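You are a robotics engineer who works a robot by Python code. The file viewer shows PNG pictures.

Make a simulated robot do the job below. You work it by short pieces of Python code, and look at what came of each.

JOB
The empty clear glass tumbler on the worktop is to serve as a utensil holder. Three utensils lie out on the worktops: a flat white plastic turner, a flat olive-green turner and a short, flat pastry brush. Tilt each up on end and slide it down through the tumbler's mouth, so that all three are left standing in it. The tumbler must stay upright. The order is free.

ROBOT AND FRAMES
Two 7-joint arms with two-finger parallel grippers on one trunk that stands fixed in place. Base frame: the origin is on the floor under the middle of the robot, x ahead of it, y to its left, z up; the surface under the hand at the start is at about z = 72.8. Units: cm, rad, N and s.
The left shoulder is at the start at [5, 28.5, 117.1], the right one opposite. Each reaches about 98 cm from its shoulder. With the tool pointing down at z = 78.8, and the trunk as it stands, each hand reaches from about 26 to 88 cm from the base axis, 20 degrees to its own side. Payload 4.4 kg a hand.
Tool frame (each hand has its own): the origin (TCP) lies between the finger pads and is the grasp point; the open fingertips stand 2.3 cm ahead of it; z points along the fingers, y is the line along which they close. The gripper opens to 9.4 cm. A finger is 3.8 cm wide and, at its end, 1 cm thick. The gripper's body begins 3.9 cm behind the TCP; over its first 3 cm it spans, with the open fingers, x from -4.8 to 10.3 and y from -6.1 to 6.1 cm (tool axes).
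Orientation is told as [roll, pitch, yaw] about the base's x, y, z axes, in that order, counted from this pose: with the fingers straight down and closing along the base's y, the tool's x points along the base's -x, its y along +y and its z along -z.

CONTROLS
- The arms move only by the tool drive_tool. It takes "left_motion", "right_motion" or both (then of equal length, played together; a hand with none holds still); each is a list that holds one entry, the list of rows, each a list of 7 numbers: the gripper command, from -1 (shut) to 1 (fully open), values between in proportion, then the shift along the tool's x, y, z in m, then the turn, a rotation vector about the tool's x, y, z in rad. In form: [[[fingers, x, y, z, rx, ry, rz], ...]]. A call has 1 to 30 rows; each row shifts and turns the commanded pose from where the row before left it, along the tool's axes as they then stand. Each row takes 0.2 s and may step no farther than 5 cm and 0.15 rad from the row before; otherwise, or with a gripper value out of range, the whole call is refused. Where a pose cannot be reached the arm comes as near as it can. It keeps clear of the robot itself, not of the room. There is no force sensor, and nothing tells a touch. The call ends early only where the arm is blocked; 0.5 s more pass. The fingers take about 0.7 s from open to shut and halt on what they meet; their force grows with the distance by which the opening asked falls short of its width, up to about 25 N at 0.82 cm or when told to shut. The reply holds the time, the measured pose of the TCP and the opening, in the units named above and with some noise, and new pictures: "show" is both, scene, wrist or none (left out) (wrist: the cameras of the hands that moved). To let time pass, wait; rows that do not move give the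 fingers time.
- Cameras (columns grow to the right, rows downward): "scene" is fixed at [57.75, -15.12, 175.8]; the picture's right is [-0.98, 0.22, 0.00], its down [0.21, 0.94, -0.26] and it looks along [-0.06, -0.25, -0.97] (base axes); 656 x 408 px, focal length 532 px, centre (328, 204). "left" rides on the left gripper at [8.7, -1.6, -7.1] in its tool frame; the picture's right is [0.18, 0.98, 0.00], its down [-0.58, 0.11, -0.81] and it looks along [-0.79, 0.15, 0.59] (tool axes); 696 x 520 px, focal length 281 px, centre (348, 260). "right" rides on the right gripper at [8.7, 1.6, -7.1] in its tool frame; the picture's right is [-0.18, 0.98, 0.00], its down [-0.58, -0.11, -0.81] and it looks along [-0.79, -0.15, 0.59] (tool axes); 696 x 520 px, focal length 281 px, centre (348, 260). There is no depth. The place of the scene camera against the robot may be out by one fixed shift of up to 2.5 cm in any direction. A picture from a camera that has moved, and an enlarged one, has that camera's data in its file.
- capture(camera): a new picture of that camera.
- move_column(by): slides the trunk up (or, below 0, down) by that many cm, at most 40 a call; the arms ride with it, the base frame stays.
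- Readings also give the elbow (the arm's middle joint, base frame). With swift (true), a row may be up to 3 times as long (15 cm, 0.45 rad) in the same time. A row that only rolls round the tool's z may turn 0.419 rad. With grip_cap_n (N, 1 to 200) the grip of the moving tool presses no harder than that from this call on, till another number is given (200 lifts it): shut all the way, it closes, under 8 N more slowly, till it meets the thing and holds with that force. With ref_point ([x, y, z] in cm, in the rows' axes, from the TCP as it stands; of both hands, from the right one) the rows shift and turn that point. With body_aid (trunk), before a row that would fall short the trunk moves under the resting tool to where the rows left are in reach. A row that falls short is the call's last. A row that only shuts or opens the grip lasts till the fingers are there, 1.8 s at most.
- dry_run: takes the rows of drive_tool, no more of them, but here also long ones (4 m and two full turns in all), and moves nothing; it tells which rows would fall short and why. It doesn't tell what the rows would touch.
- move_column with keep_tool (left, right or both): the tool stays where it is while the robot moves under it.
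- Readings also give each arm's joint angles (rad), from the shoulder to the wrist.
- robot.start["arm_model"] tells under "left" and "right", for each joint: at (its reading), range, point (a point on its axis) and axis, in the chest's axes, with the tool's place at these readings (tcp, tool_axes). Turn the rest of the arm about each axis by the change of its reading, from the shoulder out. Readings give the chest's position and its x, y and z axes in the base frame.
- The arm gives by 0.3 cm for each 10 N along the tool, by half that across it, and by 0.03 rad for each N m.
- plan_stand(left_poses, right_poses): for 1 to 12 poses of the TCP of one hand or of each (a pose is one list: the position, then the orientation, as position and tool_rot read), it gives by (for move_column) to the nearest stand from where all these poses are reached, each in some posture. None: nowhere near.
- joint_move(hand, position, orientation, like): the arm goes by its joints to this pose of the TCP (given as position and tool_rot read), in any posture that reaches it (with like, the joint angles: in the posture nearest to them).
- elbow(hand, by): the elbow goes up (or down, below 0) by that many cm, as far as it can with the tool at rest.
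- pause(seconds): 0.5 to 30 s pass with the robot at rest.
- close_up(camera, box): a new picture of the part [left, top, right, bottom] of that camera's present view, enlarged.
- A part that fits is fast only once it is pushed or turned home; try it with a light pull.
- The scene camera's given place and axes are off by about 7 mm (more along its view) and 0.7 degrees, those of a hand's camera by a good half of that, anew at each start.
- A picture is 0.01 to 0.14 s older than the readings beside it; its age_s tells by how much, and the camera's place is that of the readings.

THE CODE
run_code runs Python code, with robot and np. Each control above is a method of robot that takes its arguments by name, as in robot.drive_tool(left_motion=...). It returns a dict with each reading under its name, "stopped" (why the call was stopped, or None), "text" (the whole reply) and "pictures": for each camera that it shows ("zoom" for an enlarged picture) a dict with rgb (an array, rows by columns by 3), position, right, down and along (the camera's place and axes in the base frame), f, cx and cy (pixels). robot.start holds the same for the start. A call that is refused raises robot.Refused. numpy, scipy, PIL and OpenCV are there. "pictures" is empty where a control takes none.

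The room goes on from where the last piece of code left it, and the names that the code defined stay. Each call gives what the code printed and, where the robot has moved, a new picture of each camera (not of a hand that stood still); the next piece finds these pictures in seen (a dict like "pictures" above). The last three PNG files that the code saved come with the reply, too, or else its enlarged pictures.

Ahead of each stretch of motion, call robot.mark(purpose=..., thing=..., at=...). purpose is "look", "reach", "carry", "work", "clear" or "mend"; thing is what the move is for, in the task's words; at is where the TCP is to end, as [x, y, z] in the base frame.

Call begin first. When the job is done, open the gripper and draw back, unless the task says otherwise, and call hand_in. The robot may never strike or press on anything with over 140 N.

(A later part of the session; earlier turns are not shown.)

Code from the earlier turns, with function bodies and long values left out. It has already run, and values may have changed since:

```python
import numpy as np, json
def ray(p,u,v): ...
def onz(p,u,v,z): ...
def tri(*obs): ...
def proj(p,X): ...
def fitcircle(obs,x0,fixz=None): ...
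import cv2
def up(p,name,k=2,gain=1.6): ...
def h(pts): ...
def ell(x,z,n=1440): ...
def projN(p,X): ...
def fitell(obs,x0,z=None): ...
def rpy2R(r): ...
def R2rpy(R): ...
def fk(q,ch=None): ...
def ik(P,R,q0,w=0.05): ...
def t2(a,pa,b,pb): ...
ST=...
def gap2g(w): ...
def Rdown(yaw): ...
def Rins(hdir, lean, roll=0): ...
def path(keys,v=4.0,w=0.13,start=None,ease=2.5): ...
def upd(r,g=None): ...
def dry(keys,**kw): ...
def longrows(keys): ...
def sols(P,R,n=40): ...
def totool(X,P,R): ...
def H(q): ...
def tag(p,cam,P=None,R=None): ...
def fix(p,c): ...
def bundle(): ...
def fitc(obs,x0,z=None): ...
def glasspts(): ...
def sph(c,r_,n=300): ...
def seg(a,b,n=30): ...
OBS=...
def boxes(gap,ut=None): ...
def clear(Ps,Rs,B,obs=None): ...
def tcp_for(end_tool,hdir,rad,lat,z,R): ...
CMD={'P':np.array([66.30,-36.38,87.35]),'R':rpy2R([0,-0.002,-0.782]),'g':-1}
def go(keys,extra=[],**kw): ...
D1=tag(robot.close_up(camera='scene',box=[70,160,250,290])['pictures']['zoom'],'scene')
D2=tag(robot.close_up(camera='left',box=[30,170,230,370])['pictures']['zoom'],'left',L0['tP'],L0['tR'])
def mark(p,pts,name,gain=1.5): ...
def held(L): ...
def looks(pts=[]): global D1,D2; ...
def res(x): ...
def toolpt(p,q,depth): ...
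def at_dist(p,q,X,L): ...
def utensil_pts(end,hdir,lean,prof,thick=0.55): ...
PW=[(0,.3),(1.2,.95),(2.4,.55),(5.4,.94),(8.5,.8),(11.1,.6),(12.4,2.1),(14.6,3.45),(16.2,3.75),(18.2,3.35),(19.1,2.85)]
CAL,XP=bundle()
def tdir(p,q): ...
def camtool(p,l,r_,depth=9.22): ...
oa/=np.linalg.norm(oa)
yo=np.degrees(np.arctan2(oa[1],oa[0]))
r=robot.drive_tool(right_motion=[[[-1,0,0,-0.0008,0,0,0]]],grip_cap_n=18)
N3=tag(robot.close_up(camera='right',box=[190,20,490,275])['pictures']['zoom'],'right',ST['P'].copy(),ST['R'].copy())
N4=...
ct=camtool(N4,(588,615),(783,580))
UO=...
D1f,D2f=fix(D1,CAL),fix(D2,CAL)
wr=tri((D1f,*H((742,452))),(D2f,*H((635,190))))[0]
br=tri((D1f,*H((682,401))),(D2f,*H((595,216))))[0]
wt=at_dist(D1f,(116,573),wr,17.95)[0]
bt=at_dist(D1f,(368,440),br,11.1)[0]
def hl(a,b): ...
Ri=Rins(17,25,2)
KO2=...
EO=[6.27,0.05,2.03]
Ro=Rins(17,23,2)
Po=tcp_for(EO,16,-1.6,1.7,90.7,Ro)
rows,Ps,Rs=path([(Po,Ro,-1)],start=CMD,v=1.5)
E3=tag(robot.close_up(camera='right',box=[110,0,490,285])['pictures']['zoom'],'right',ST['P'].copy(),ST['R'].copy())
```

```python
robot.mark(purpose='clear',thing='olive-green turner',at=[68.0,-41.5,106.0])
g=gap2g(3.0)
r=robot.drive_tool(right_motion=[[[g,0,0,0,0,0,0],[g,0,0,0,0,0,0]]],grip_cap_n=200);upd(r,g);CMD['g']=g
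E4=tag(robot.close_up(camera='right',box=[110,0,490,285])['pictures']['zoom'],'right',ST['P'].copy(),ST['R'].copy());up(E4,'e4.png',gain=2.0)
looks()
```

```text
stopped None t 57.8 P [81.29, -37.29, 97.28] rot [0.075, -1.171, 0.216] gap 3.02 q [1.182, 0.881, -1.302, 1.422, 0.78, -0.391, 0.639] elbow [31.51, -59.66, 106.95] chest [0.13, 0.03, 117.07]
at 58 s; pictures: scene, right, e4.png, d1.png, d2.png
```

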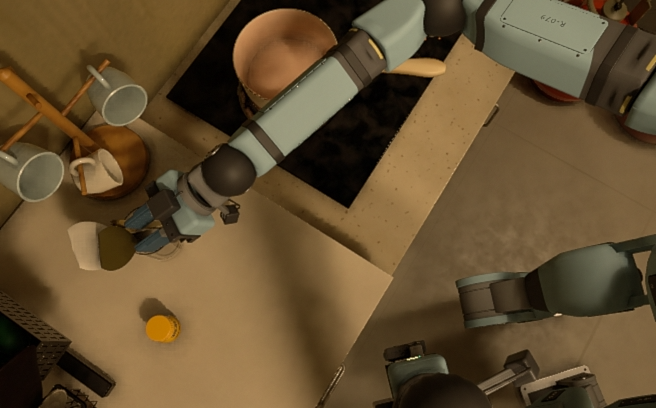

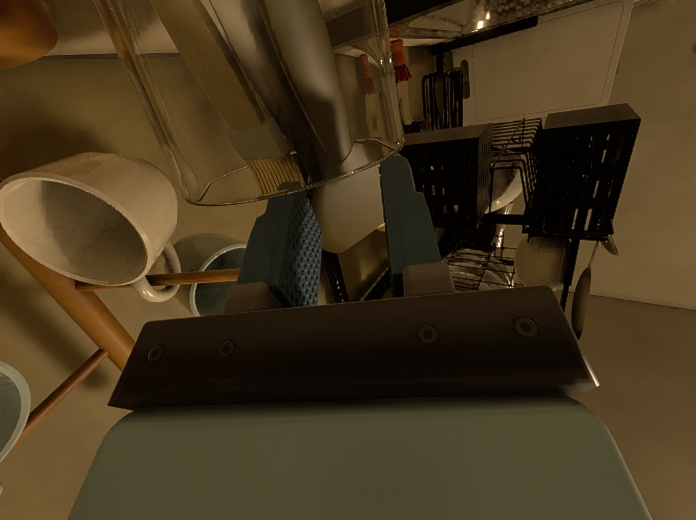

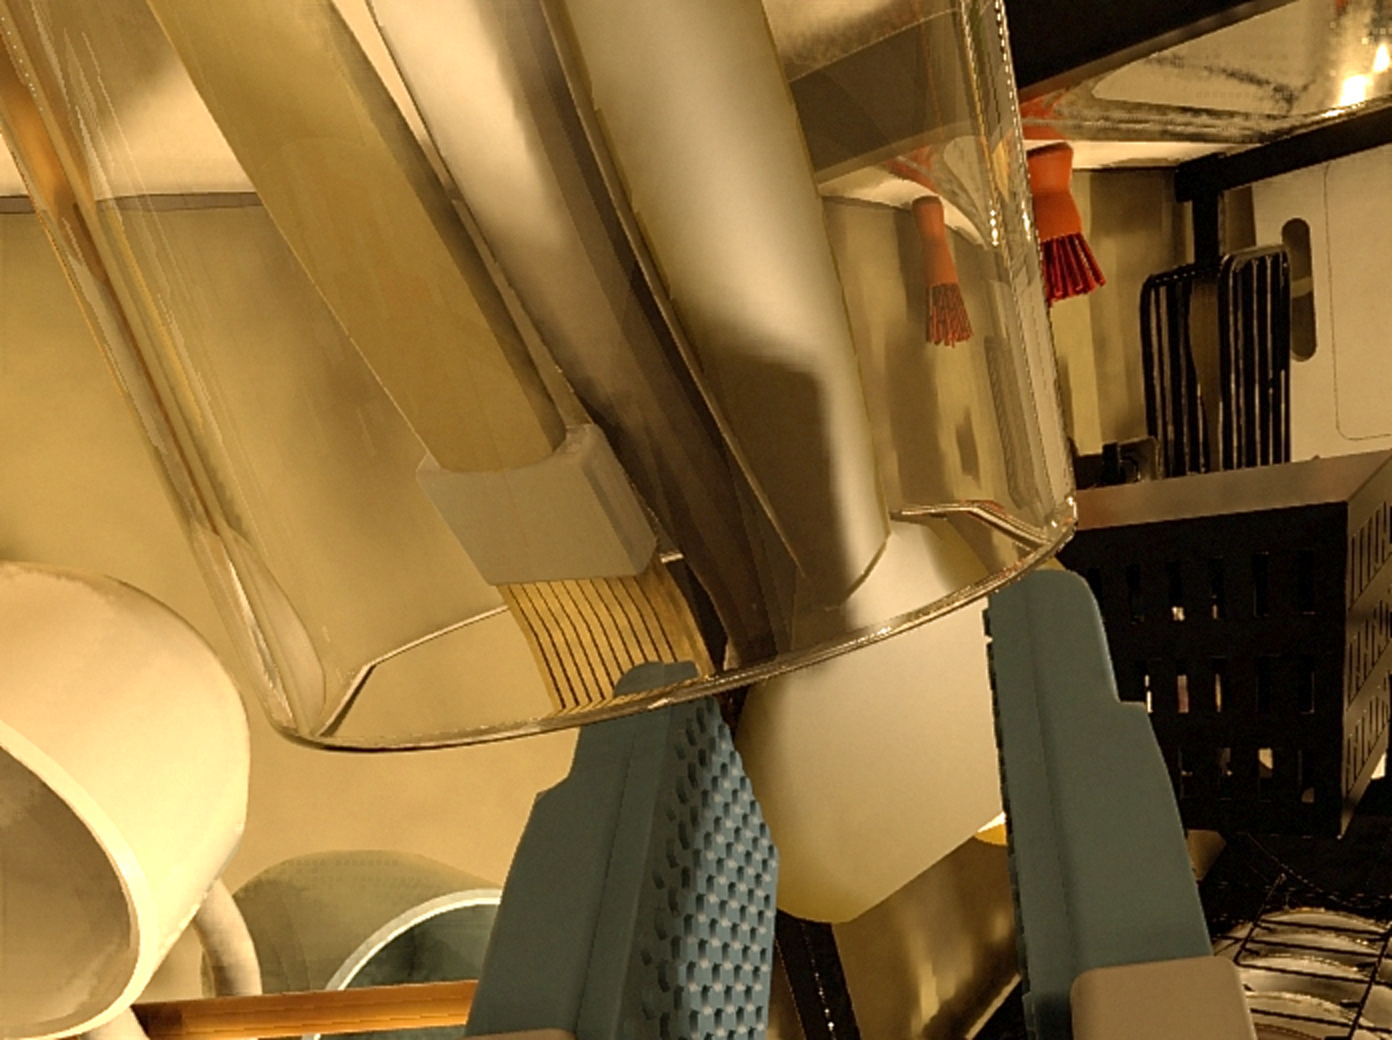

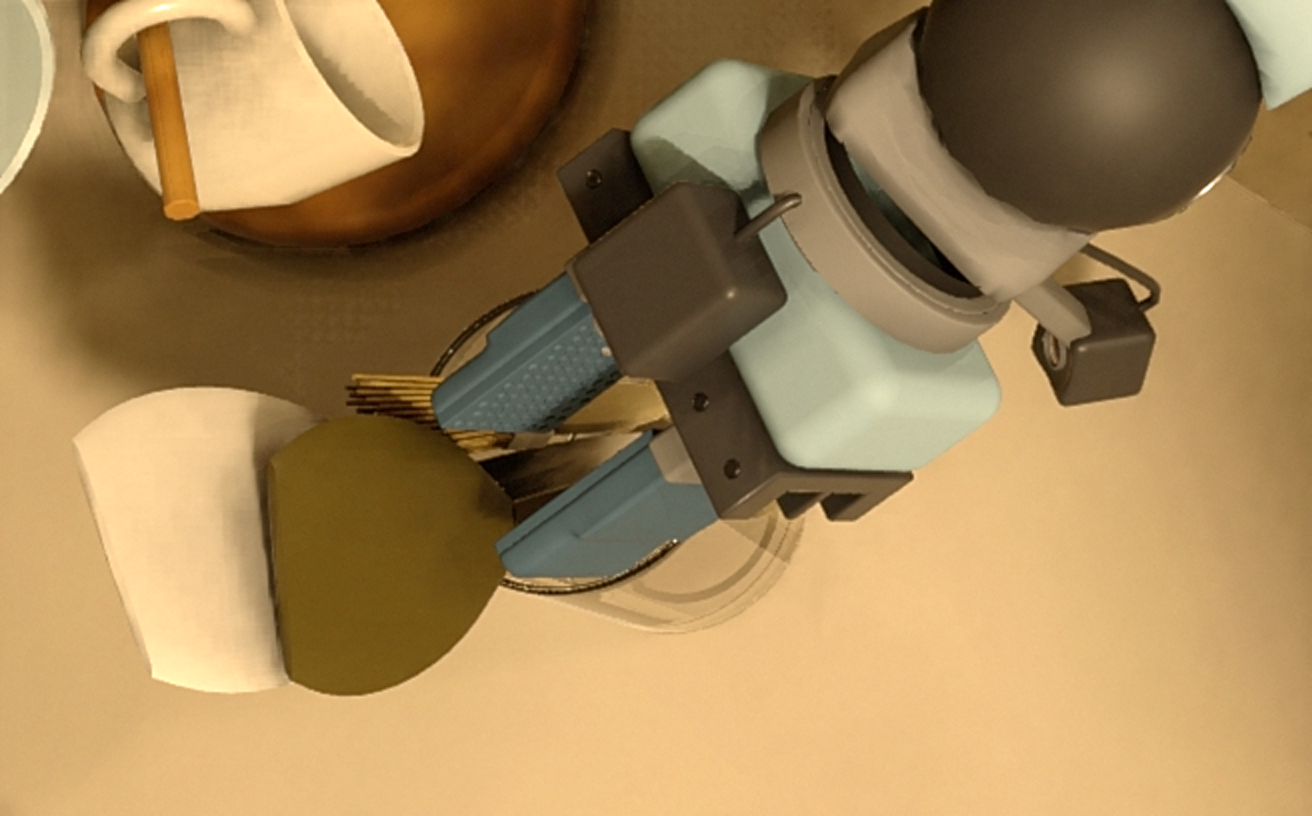

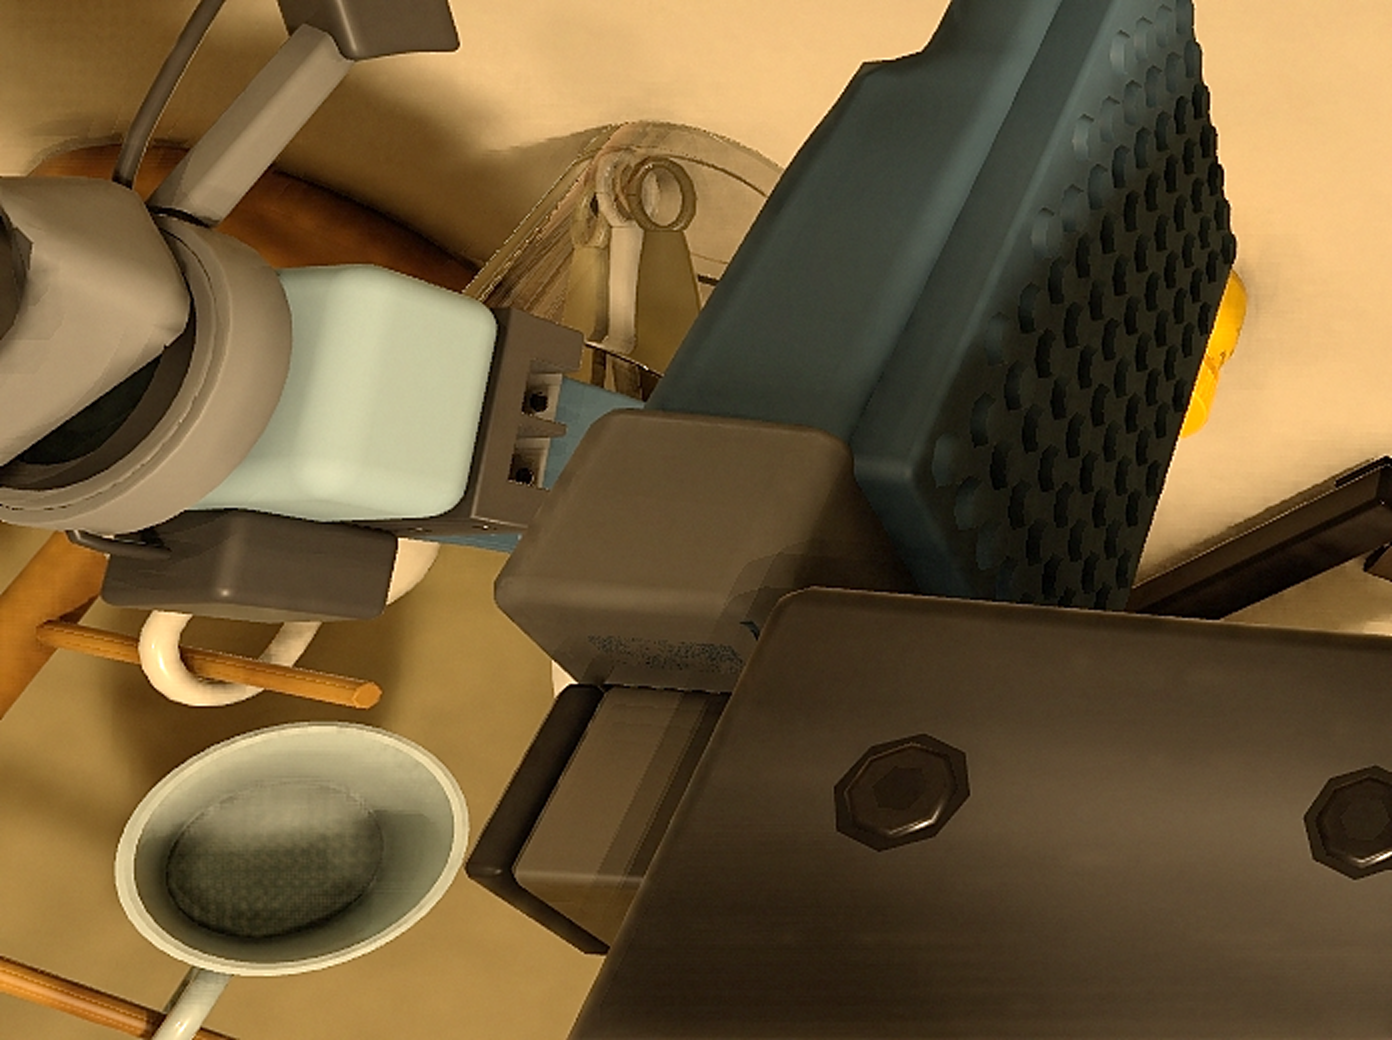

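```python
K=[(CMD['P']-4.5*Ro[:,2]+[0,0,1.5],Ro,gap2g(3.2),2.2),([66,-41.5,107],Rins(10,45),1.0)]
rows,Ps,Rs=path(K,start=CMD);clear(Ps,Rs,boxes(3.2))
go(K)
looks();Da=D1['rgb'].astype(float)
robot.pause(seconds=2)
looks()
print('change over 2 s',np.abs(cv2.GaussianBlur(D1['rgb'].astype(float)-Da,(0,0),2))[100:360,20:420].max())
Q=robot.close_up(camera='right',box=[200,0,560,200])['pictures']['zoom'];up(Q,'q.png',gain=1.7)
```

```text
{('tip+', 'glass'): (0.4, 0), ('fing+', 'glass'): (1.23, 0), ('tip-', 'glass'): (1.97, 0), ('tip-', 'white'): (2.12, 0), ('tip-', 'brush'): (1.34, 0), ('fing-', 'glass'): (1.55, 0), ('body', 'glass'): (2.3, 0), ('cam', 'glass'): (2.45, 0)}
stopped None t 59.9 P [65.75, -41.37, 107.0] rot [0.009, -0.784, 0.167] gap 9.39 q [1.368, 1.185, -1.29, 1.876, 1.114, -1.005, 0.606] elbow [22.28, -66.76, 113.88] chest [0.13, 0.03, 117.05]
rows 8 err [-0.25  0.13  0.  ] [-0.21  0.08  0.31]
change over 2 s 1.4536444929429226
at 62 s; pictures: scene, right, d1.png, d2.png, q.png
```

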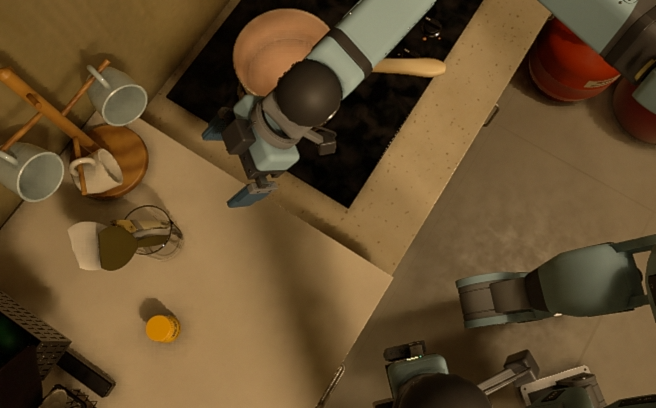

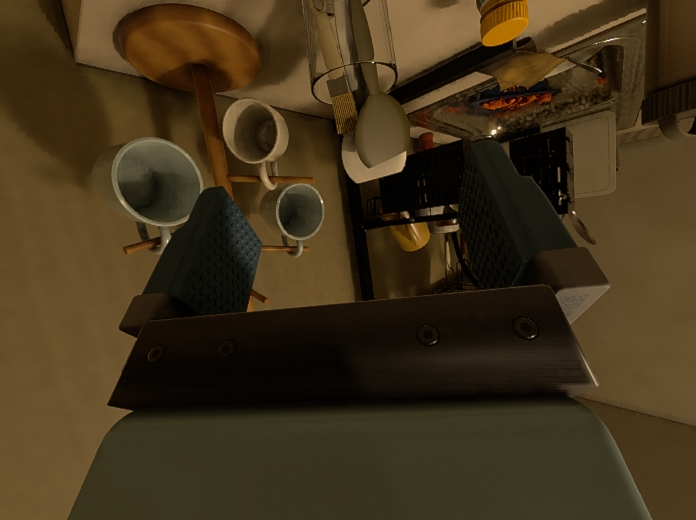

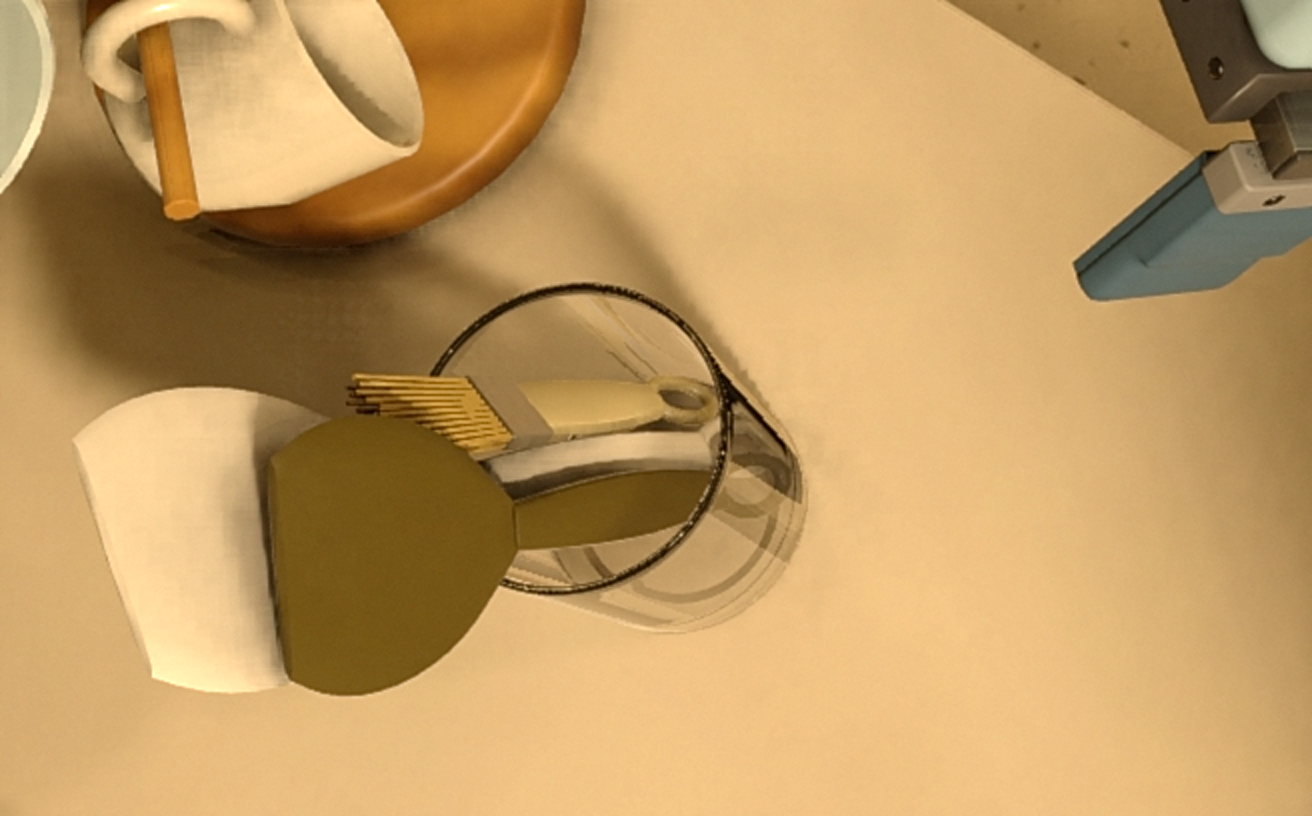

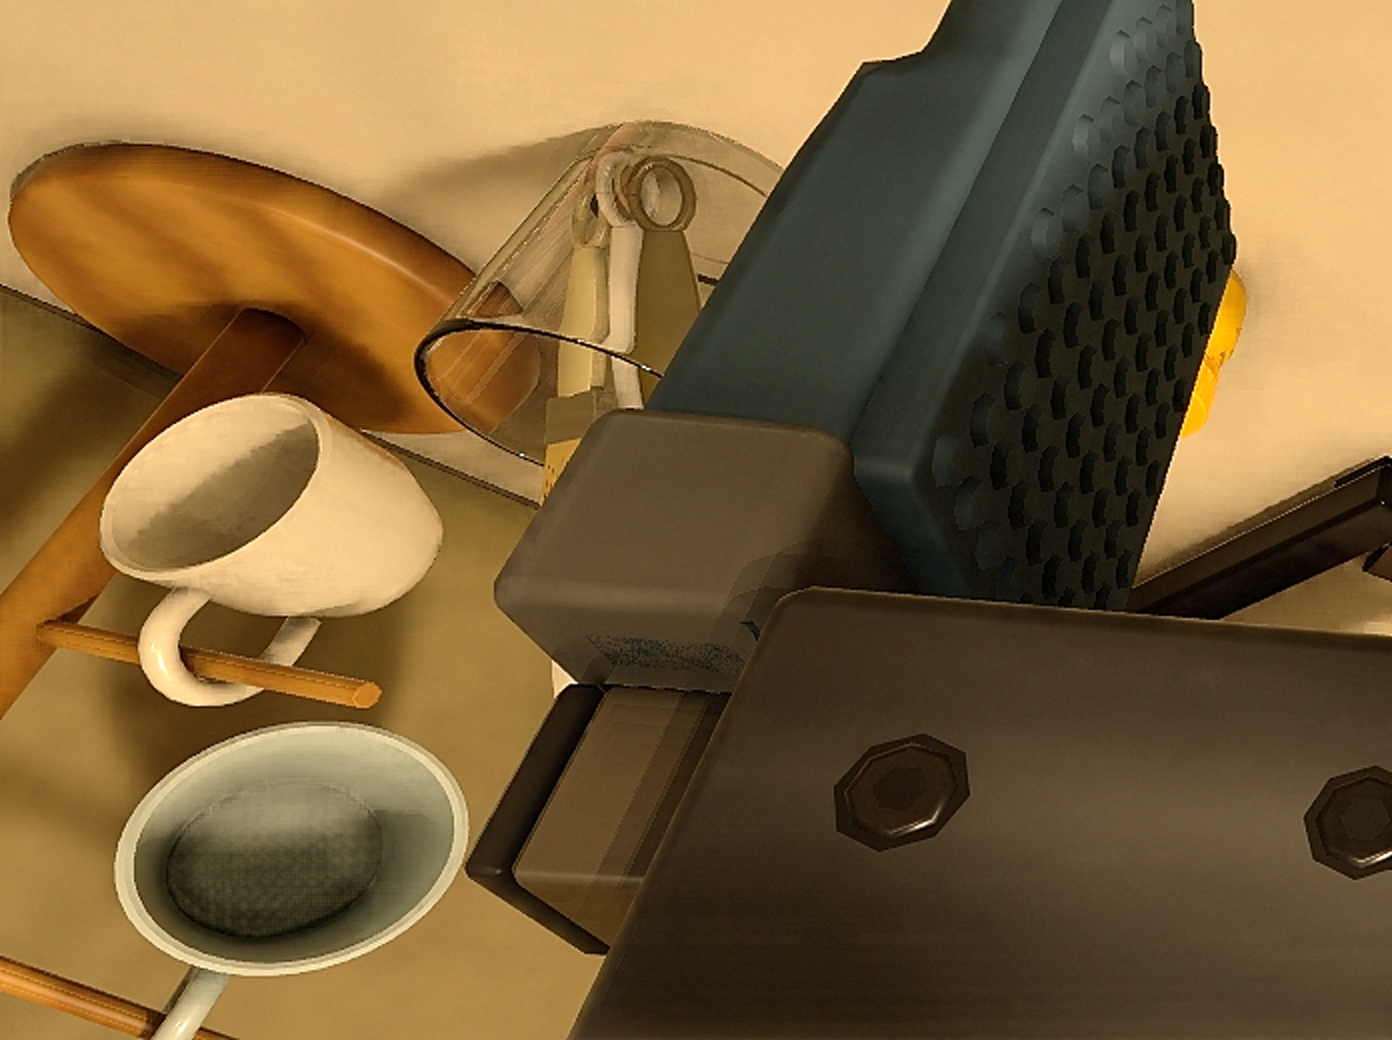

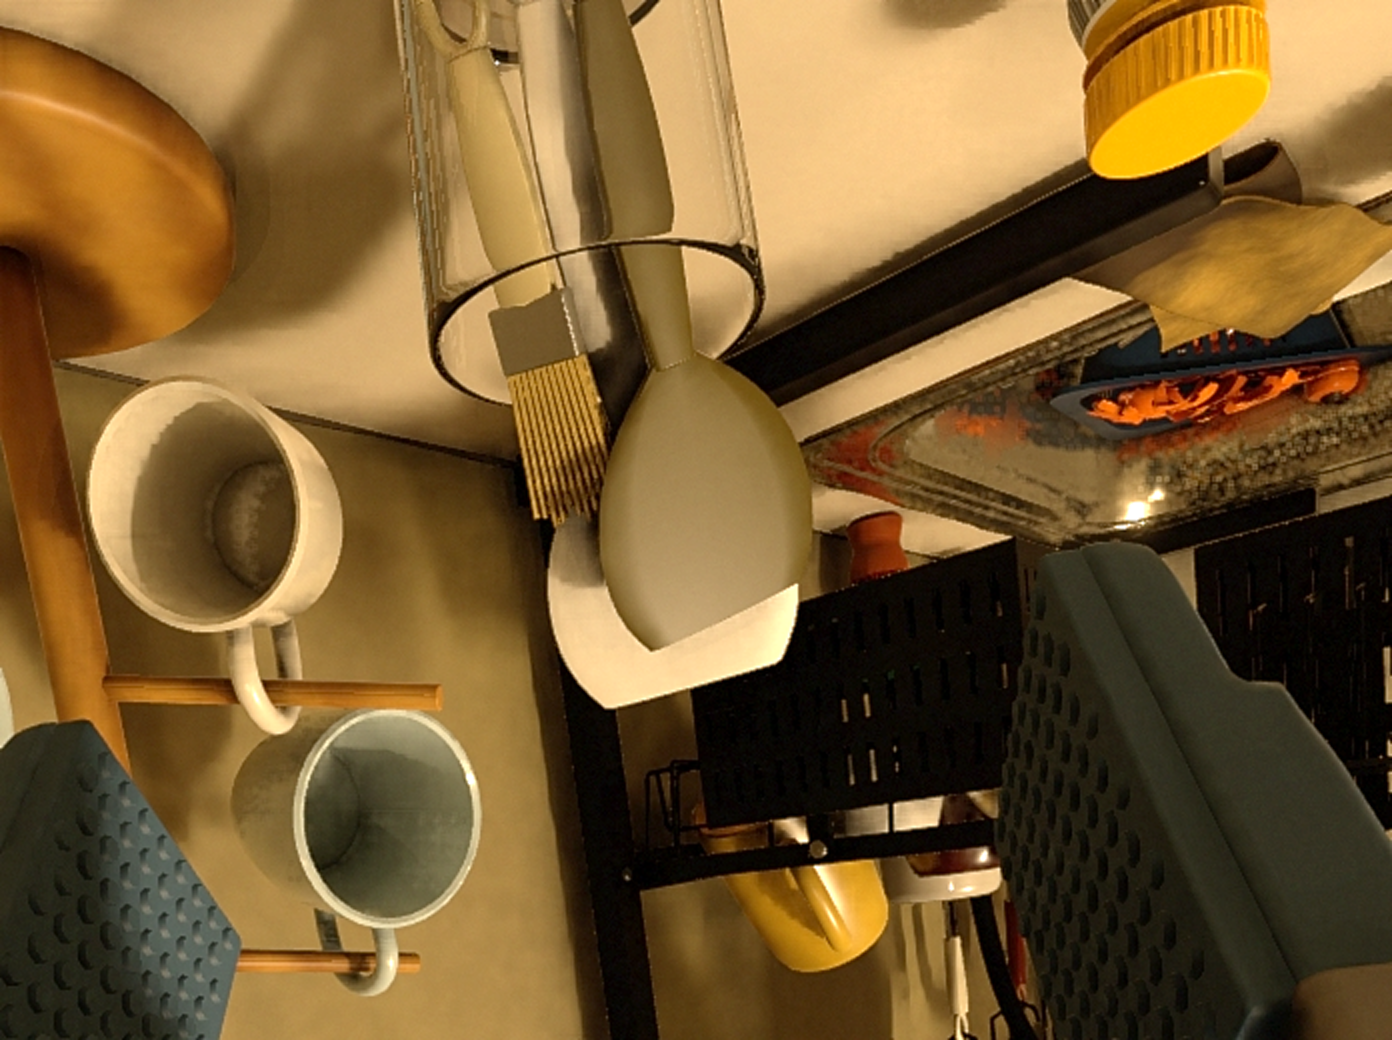

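Request:
hand_in()

```text
Handed in.
```

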